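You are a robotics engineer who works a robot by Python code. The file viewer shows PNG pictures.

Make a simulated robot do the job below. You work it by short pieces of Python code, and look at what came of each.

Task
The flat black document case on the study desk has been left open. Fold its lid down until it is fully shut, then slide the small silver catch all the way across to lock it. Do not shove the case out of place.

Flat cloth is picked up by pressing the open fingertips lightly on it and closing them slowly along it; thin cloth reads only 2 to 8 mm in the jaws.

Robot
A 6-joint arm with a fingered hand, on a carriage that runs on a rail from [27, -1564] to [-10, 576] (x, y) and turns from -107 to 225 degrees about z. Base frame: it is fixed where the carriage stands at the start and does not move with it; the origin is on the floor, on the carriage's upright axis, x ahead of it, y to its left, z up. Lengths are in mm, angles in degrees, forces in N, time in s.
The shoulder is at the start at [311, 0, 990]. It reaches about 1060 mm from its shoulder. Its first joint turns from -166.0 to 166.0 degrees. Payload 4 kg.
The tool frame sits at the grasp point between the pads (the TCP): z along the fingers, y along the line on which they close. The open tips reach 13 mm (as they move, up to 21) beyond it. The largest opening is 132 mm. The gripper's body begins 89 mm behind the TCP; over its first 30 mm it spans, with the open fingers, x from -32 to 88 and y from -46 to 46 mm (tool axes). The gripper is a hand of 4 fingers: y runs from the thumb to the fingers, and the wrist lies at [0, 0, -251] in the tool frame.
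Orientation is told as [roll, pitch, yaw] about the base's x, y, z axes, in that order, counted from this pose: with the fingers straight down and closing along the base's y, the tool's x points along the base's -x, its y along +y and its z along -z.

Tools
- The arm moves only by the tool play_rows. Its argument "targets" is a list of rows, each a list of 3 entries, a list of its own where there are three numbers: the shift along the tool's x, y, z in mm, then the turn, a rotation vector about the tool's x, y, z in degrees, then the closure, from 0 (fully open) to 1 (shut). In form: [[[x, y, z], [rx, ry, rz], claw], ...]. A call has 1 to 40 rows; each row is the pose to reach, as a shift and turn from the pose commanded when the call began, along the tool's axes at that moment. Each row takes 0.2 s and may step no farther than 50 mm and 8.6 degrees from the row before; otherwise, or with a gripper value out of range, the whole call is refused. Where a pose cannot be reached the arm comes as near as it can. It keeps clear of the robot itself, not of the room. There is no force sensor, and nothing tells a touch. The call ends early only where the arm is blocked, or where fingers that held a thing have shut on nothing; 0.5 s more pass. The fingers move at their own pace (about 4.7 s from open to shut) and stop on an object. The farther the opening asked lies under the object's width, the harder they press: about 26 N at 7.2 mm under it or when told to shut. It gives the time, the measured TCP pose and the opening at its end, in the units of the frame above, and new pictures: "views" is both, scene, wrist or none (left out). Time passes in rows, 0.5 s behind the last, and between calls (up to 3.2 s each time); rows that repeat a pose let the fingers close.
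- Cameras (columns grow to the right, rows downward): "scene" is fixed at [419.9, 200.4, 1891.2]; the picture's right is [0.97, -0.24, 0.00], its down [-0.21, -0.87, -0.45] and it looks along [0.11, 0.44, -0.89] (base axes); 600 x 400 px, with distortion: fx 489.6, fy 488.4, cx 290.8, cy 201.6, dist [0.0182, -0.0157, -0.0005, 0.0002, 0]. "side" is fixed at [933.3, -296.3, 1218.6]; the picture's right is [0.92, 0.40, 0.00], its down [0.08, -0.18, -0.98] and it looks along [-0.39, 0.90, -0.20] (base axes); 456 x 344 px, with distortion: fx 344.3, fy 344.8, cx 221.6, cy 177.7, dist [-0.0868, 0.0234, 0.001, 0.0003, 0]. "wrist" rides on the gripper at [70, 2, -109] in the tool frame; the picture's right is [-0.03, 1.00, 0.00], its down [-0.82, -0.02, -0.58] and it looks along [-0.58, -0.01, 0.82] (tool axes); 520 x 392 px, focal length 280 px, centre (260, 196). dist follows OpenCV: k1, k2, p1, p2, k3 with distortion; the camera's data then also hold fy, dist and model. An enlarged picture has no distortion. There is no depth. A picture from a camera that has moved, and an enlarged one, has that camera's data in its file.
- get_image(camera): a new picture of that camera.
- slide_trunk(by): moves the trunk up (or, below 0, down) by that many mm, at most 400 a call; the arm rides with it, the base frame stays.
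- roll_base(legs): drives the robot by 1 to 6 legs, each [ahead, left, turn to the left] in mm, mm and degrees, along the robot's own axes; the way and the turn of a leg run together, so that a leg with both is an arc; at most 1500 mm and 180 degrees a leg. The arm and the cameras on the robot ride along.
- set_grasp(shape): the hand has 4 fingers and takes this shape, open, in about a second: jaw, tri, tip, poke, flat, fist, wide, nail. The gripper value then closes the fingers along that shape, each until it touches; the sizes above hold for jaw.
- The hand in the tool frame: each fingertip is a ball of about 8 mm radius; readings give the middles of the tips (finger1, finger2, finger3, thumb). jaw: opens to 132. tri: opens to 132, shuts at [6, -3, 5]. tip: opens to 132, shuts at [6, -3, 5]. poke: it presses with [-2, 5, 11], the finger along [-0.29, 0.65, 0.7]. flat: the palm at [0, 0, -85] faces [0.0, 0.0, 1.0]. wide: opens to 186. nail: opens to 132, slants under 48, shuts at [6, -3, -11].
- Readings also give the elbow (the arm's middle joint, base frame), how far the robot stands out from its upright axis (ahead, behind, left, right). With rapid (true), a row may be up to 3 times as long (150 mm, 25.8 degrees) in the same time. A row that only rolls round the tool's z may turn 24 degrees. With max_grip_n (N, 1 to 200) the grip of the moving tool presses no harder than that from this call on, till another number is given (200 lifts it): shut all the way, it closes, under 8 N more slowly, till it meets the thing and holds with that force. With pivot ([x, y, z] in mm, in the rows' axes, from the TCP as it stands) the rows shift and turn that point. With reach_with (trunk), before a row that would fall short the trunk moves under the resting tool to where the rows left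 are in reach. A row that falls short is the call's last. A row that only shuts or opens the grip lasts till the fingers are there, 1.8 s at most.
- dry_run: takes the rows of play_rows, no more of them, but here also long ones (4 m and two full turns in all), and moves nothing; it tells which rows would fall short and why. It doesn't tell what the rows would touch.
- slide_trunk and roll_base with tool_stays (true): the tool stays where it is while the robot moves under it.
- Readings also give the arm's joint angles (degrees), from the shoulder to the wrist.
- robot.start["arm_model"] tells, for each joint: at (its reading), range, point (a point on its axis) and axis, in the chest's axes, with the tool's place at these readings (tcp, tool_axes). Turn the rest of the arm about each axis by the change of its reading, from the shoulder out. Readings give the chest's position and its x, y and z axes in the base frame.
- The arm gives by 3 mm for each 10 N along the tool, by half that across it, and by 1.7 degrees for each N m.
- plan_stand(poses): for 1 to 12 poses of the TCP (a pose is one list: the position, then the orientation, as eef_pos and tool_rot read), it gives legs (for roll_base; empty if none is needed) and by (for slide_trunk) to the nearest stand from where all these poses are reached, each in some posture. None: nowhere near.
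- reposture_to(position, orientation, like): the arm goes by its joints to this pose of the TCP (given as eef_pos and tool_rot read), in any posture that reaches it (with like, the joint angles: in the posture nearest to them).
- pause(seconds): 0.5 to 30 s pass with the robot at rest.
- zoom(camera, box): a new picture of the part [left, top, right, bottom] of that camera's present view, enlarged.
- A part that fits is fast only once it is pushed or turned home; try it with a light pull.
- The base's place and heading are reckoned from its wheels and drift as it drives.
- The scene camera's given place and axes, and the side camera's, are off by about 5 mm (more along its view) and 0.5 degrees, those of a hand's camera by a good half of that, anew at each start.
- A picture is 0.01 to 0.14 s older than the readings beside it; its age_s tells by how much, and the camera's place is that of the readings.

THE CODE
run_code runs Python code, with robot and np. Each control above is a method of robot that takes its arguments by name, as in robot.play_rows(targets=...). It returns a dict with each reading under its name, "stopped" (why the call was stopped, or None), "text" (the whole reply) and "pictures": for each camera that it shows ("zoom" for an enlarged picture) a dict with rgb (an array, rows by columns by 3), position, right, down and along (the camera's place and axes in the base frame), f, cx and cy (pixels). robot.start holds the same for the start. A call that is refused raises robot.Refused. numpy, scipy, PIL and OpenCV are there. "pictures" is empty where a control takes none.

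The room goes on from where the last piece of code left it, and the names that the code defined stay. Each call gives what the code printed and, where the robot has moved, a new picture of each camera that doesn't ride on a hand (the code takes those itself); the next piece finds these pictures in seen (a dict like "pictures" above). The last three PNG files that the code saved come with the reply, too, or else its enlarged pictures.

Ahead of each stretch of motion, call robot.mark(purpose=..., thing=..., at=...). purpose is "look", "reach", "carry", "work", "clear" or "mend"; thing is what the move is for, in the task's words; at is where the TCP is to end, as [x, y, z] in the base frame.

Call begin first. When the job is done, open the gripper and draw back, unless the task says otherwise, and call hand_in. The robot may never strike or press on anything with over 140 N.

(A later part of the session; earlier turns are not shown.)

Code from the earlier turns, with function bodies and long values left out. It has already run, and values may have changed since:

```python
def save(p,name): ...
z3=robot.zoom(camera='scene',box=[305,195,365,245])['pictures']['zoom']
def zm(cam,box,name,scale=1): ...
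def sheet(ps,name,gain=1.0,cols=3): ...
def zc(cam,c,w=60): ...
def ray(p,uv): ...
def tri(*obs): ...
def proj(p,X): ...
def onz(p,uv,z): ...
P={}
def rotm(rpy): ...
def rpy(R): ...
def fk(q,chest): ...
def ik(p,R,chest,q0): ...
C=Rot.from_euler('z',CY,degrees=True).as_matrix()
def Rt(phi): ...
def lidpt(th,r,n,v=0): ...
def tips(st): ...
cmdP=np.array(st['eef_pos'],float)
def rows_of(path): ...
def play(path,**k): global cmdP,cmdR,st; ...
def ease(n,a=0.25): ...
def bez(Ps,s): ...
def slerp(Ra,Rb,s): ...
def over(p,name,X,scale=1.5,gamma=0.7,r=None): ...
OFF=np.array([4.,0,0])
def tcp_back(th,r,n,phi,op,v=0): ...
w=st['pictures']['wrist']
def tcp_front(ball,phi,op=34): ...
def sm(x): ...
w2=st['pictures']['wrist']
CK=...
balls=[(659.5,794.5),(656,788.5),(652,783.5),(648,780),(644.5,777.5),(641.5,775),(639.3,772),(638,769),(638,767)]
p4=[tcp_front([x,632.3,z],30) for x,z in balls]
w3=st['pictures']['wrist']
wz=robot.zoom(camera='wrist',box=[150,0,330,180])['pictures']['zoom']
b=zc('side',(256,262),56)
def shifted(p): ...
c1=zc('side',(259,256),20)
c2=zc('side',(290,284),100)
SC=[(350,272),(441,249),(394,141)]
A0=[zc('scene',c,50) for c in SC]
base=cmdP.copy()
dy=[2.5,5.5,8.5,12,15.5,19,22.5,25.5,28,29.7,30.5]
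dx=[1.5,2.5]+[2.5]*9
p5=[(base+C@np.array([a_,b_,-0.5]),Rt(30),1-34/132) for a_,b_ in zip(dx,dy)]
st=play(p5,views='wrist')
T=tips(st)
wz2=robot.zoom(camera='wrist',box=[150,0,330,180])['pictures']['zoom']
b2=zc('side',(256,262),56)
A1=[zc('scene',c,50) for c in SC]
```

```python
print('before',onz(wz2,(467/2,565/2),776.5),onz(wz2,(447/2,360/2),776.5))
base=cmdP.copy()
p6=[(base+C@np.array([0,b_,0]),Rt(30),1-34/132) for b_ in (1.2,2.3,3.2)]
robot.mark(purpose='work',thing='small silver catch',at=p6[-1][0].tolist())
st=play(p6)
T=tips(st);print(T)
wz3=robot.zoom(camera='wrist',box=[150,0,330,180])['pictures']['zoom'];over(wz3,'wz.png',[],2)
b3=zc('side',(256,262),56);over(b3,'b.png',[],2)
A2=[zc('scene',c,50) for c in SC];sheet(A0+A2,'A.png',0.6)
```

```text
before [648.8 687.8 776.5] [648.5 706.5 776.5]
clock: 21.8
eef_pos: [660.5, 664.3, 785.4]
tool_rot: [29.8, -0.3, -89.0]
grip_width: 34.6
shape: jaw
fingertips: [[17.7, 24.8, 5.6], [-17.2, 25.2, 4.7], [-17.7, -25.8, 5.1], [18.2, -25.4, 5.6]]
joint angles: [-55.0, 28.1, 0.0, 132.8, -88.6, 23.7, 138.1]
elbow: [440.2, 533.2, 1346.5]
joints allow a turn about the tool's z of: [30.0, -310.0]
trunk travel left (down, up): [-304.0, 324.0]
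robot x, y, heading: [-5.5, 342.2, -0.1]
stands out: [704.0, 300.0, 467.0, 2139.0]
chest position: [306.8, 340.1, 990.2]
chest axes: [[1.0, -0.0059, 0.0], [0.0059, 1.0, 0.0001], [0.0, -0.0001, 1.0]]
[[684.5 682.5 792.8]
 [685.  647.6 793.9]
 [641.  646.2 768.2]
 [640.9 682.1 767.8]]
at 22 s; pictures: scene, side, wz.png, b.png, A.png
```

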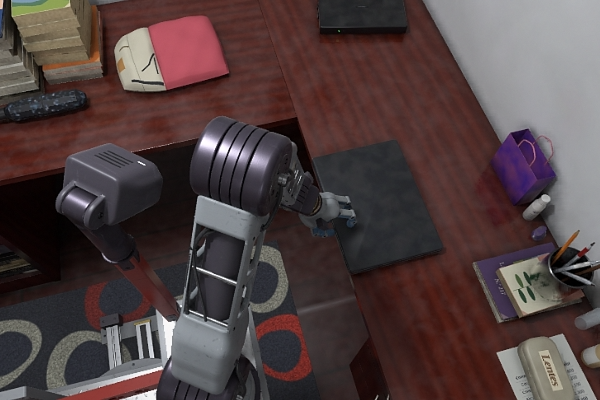

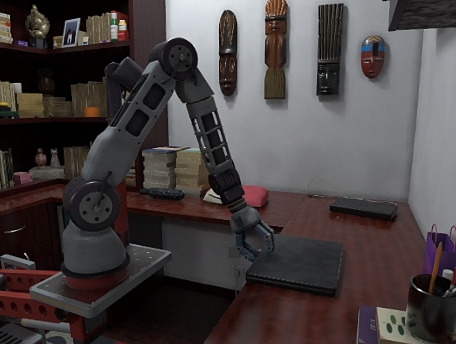

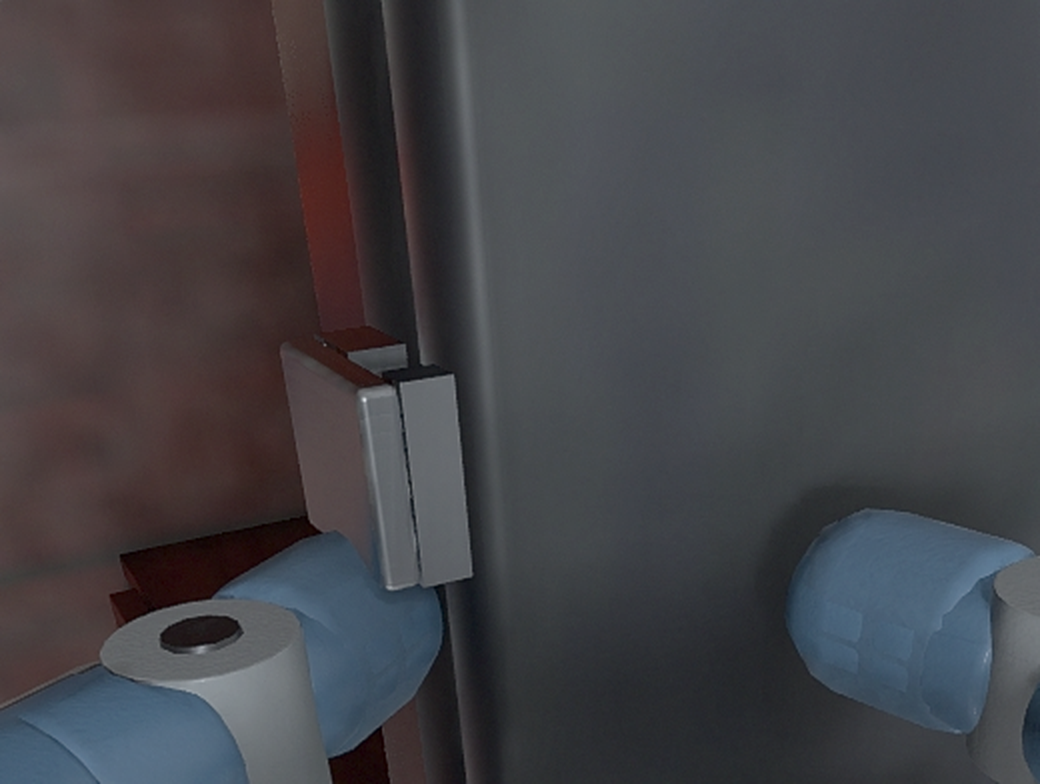

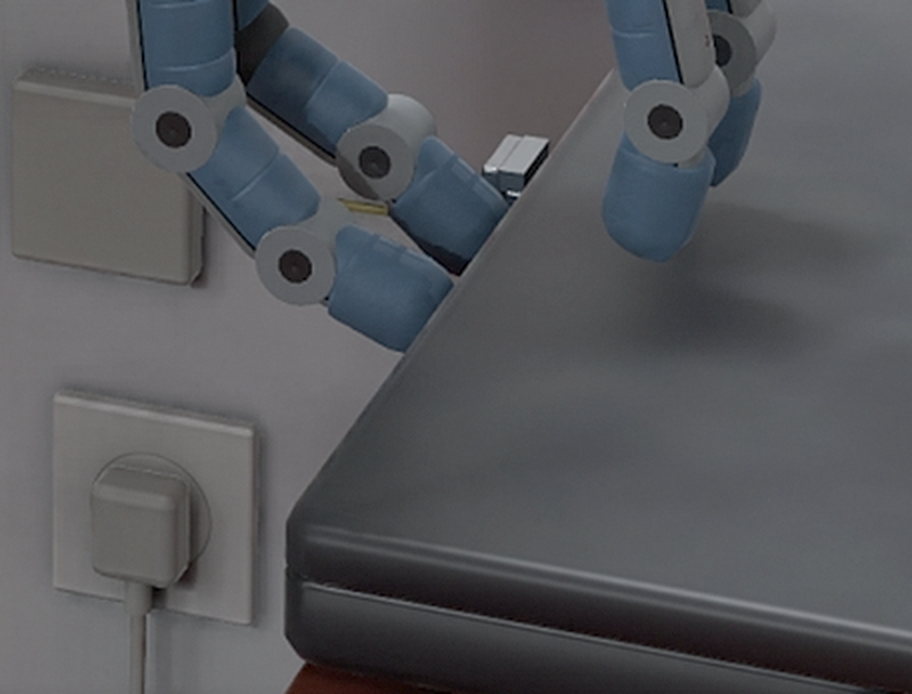

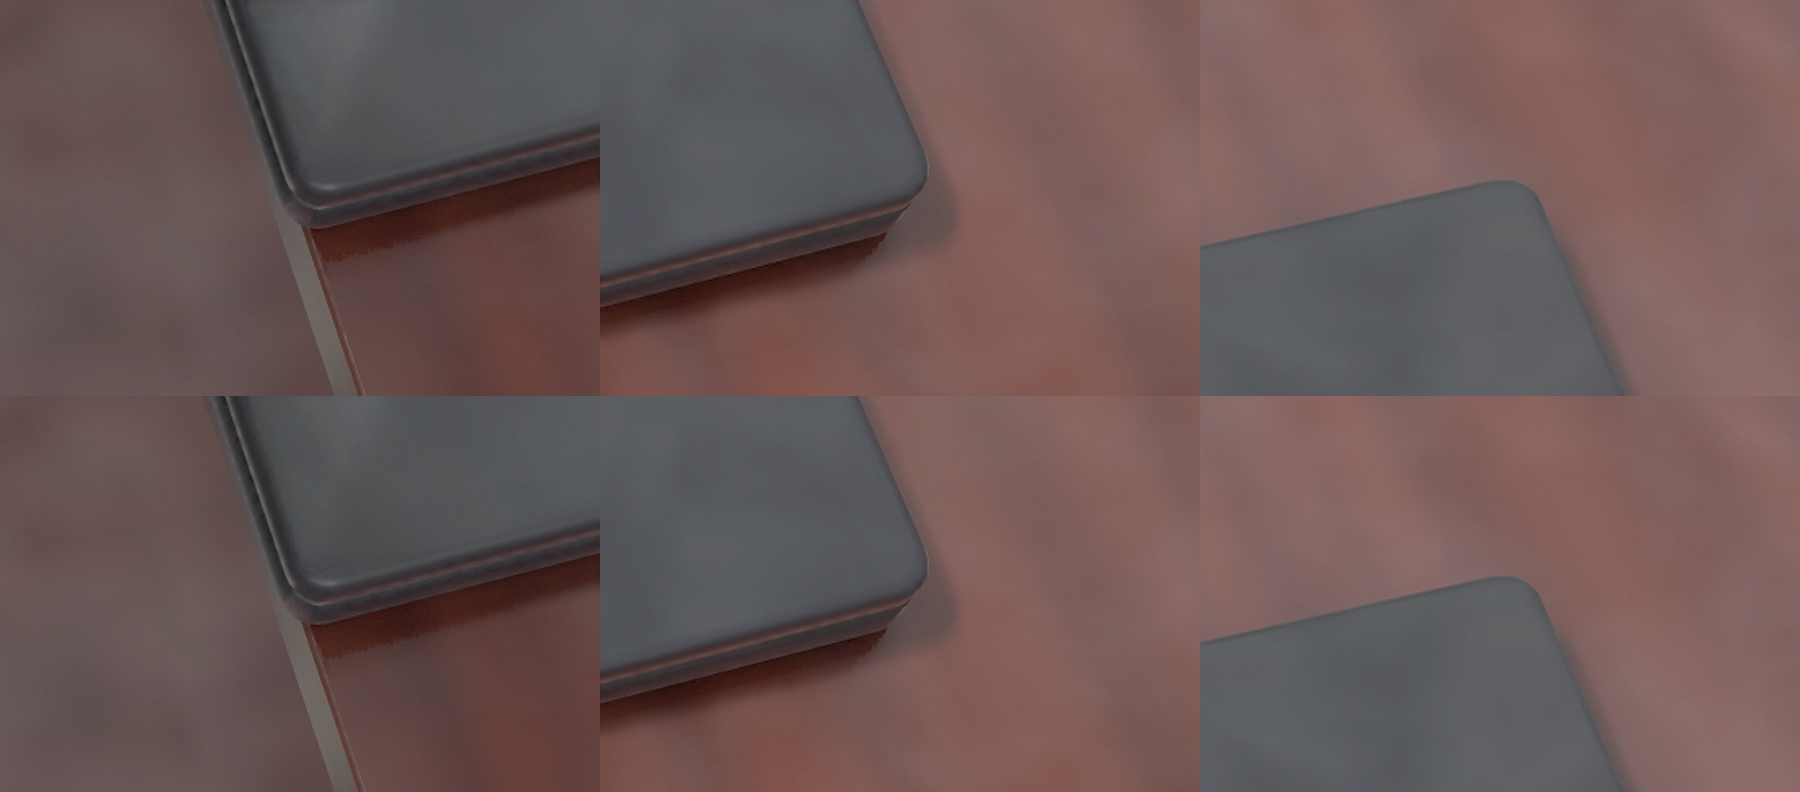

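```python
base=cmdP.copy();end=base+np.array([-15,-8,140])
ss=ease(13,0.4)
p7=[(bez([base,base+[-30,-12,8],base+[-22,-10,70],end],s),Rt(30-10*sm(s)),(1-34/132)*(1-max(0,i-1)/11)) for i,s in enumerate(ss)]
print(robot.dry_run(targets=rows_of(p7))['text'])
robot.mark(purpose='clear',thing='document case',at=end.tolist())
st=play(p7,views='wrist')
w4=st['pictures']['wrist']
c=proj(w4,[645,698,772]);print(c)
wz4=robot.zoom(camera='wrist',box=[c[0]-50,max(0,c[1]-38),c[0]+50,max(0,c[1]-38)+76])['pictures']['zoom'];over(wz4,'wz.png',[[648.7,667,776.5],[648.4,689,776.5],[648.1,707.5,776.5]],2)
b4=zc('side',(256,262),56);over(b4,'b.png',[P['catch near in top']+C@np.array([0,d,0]) for d in (0,22)],2)
c3=zc('side',(290,270),120);over(c3,'c3.png',[],2,0.6)
```

```text
every row is in reach
fingertips at the last pose, as now bent (base frame): [[669.0, 676.0, 928.0], [669.0, 640.0, 928.0], [622.0, 639.0, 911.0], [622.0, 675.0, 911.0]]
clock: 24.9
eef_pos: [643.8, 658.1, 924.2]
tool_rot: [20.0, 0.2, -89.0]
grip_width: 91.1
shape: jaw
fingertips: [[17.8, 55.2, 4.7], [-18.3, 56.8, 5.5], [-17.6, -55.9, 4.5], [18.7, -55.9, 5.1]]
joint angles: [-51.6, 10.0, 0.0, 125.6, -27.6, 34.5, 71.9]
elbow: [376.8, 428.7, 1399.3]
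joints allow a turn about the tool's z of: [100.0, -240.0]
trunk travel left (down, up): [-304.0, 324.0]
robot x, y, heading: [-5.5, 342.2, -0.1]
stands out: [715.0, 300.0, 467.0, 2139.0]
chest position: [306.8, 340.2, 990.2]
chest axes: [[1.0, -0.0057, 0.0], [0.0057, 1.0, 0.0], [0.0, 0.0, 1.0]]
[195.3  46.8]
at 25 s; pictures: scene, side, wz.png, b.png, c3.png
```

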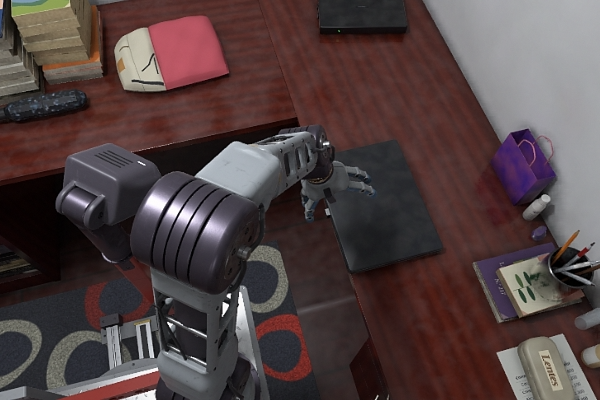

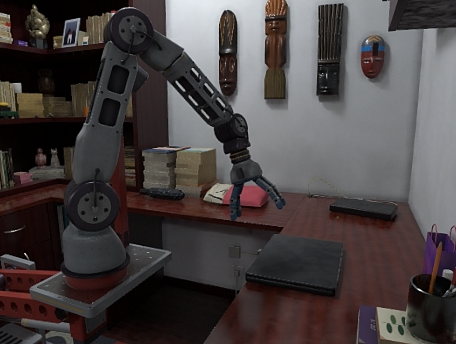

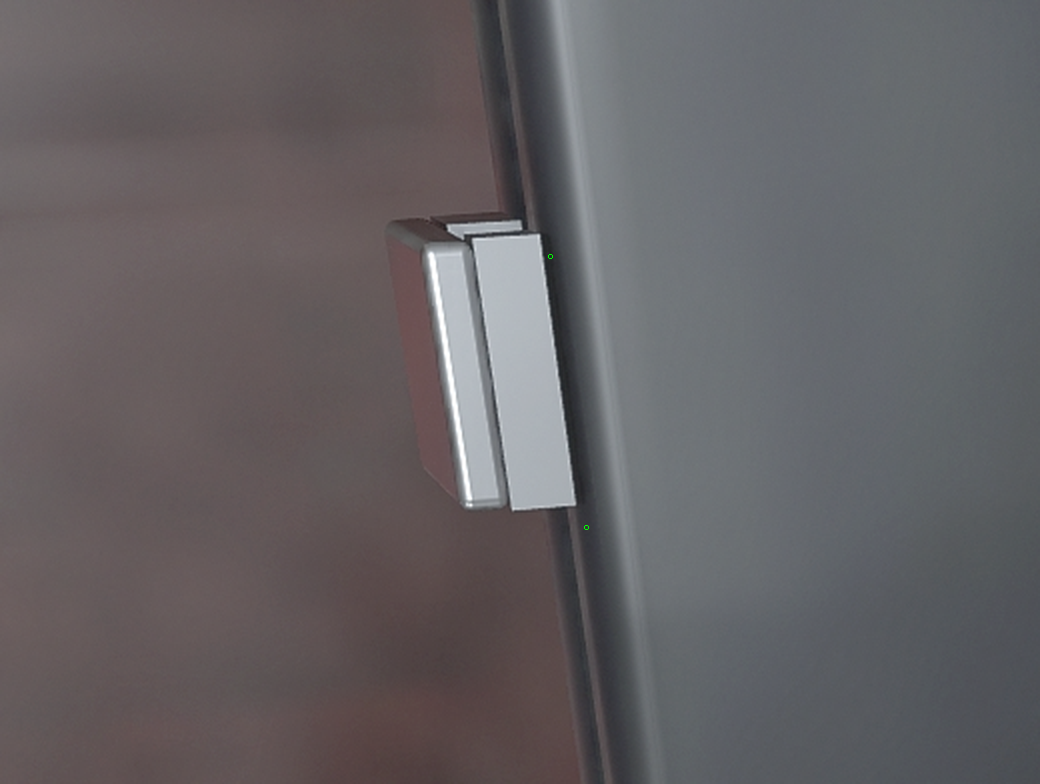

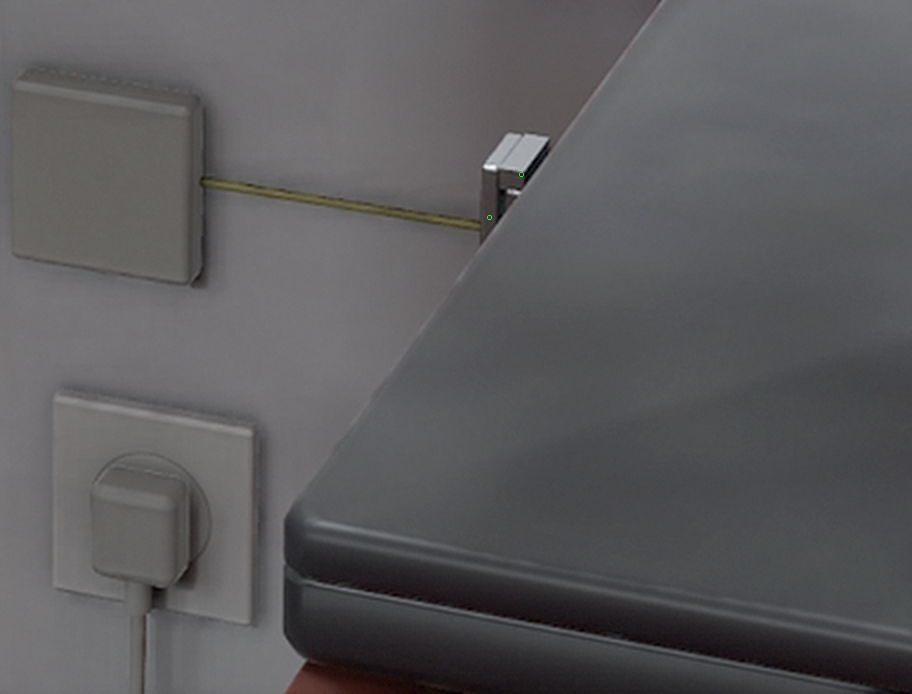

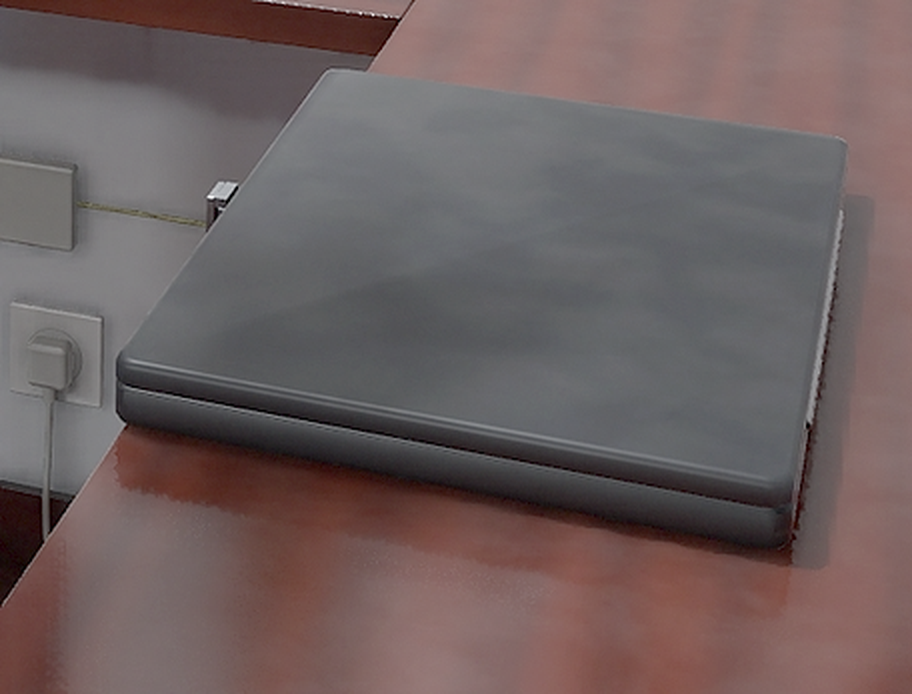

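```python
A3=[zc('scene',c,50) for c in SC];sheet(A0+A3,'A.png',0.6)
z3b=robot.zoom(camera='scene',box=[305,195,365,245])['pictures']['zoom'];sheet([z3,z3b],'z3.png',0.7,2)
```

```text
at 25 s; pictures: A.png, z3.png
```

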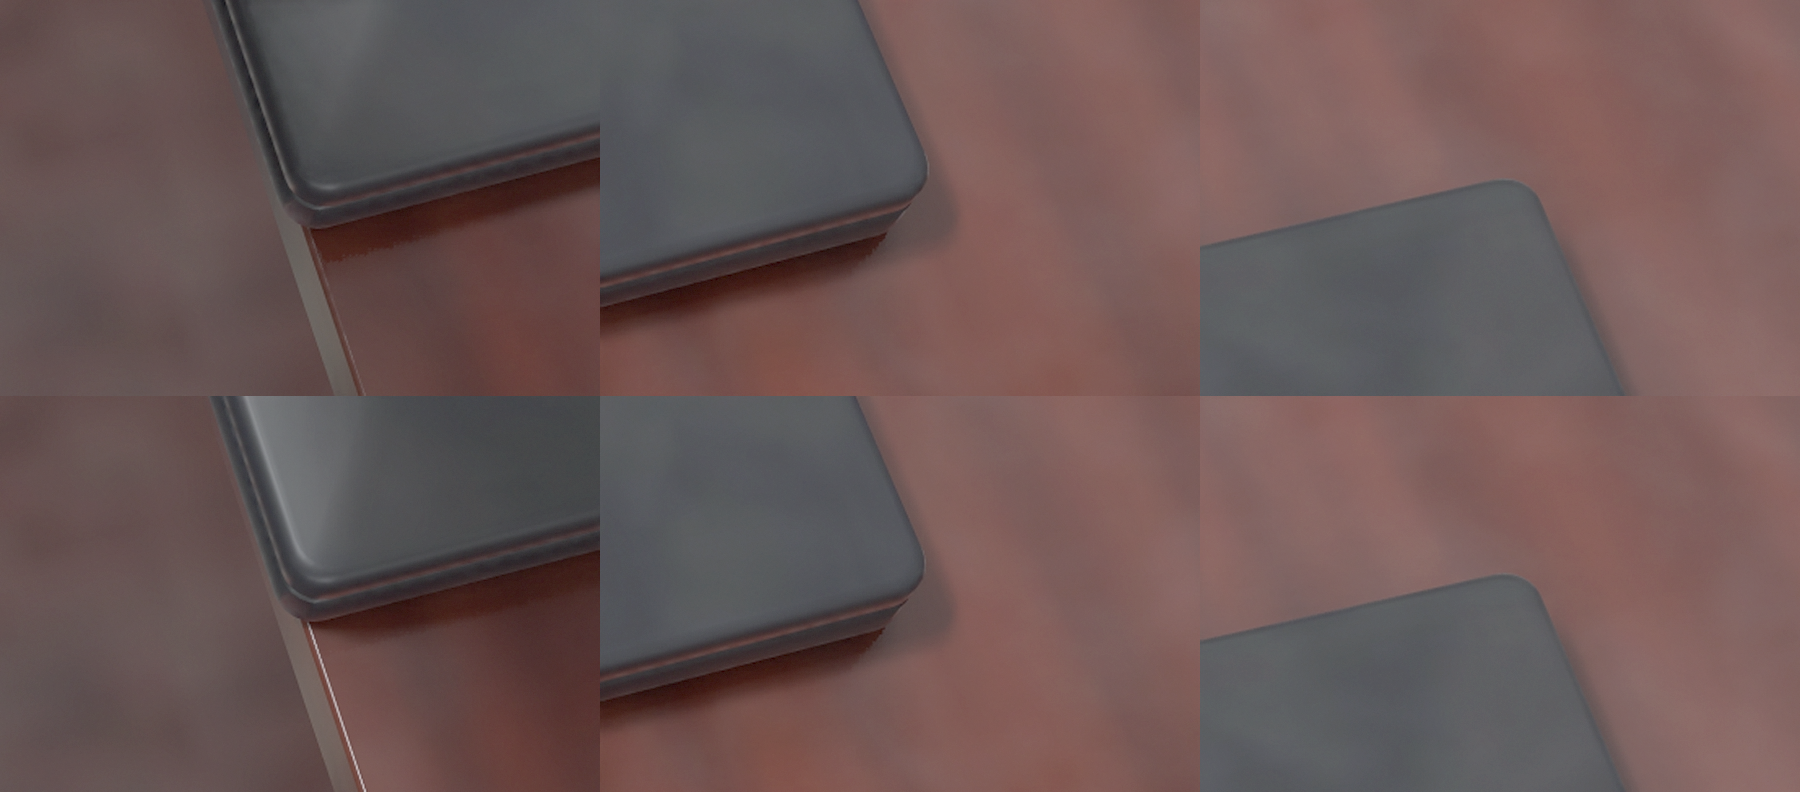

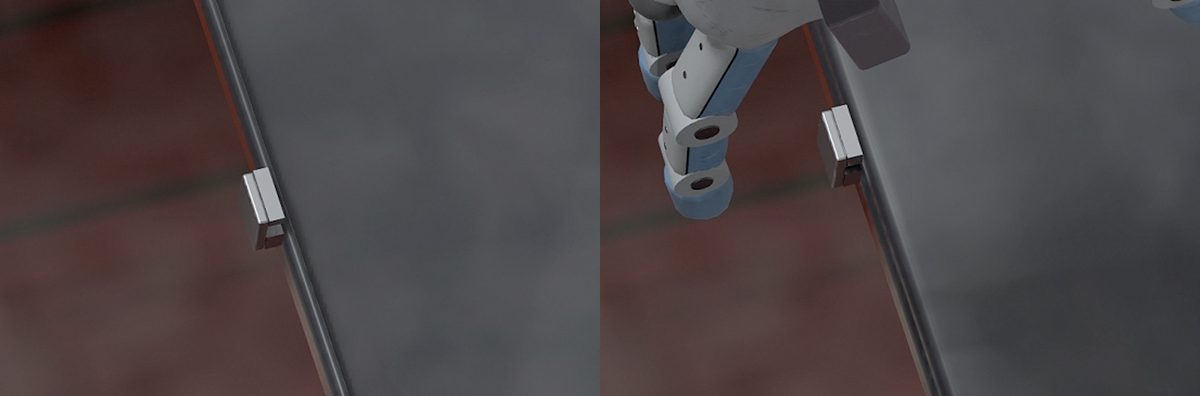

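Request:
hand_in()

```text
Handed in.
```

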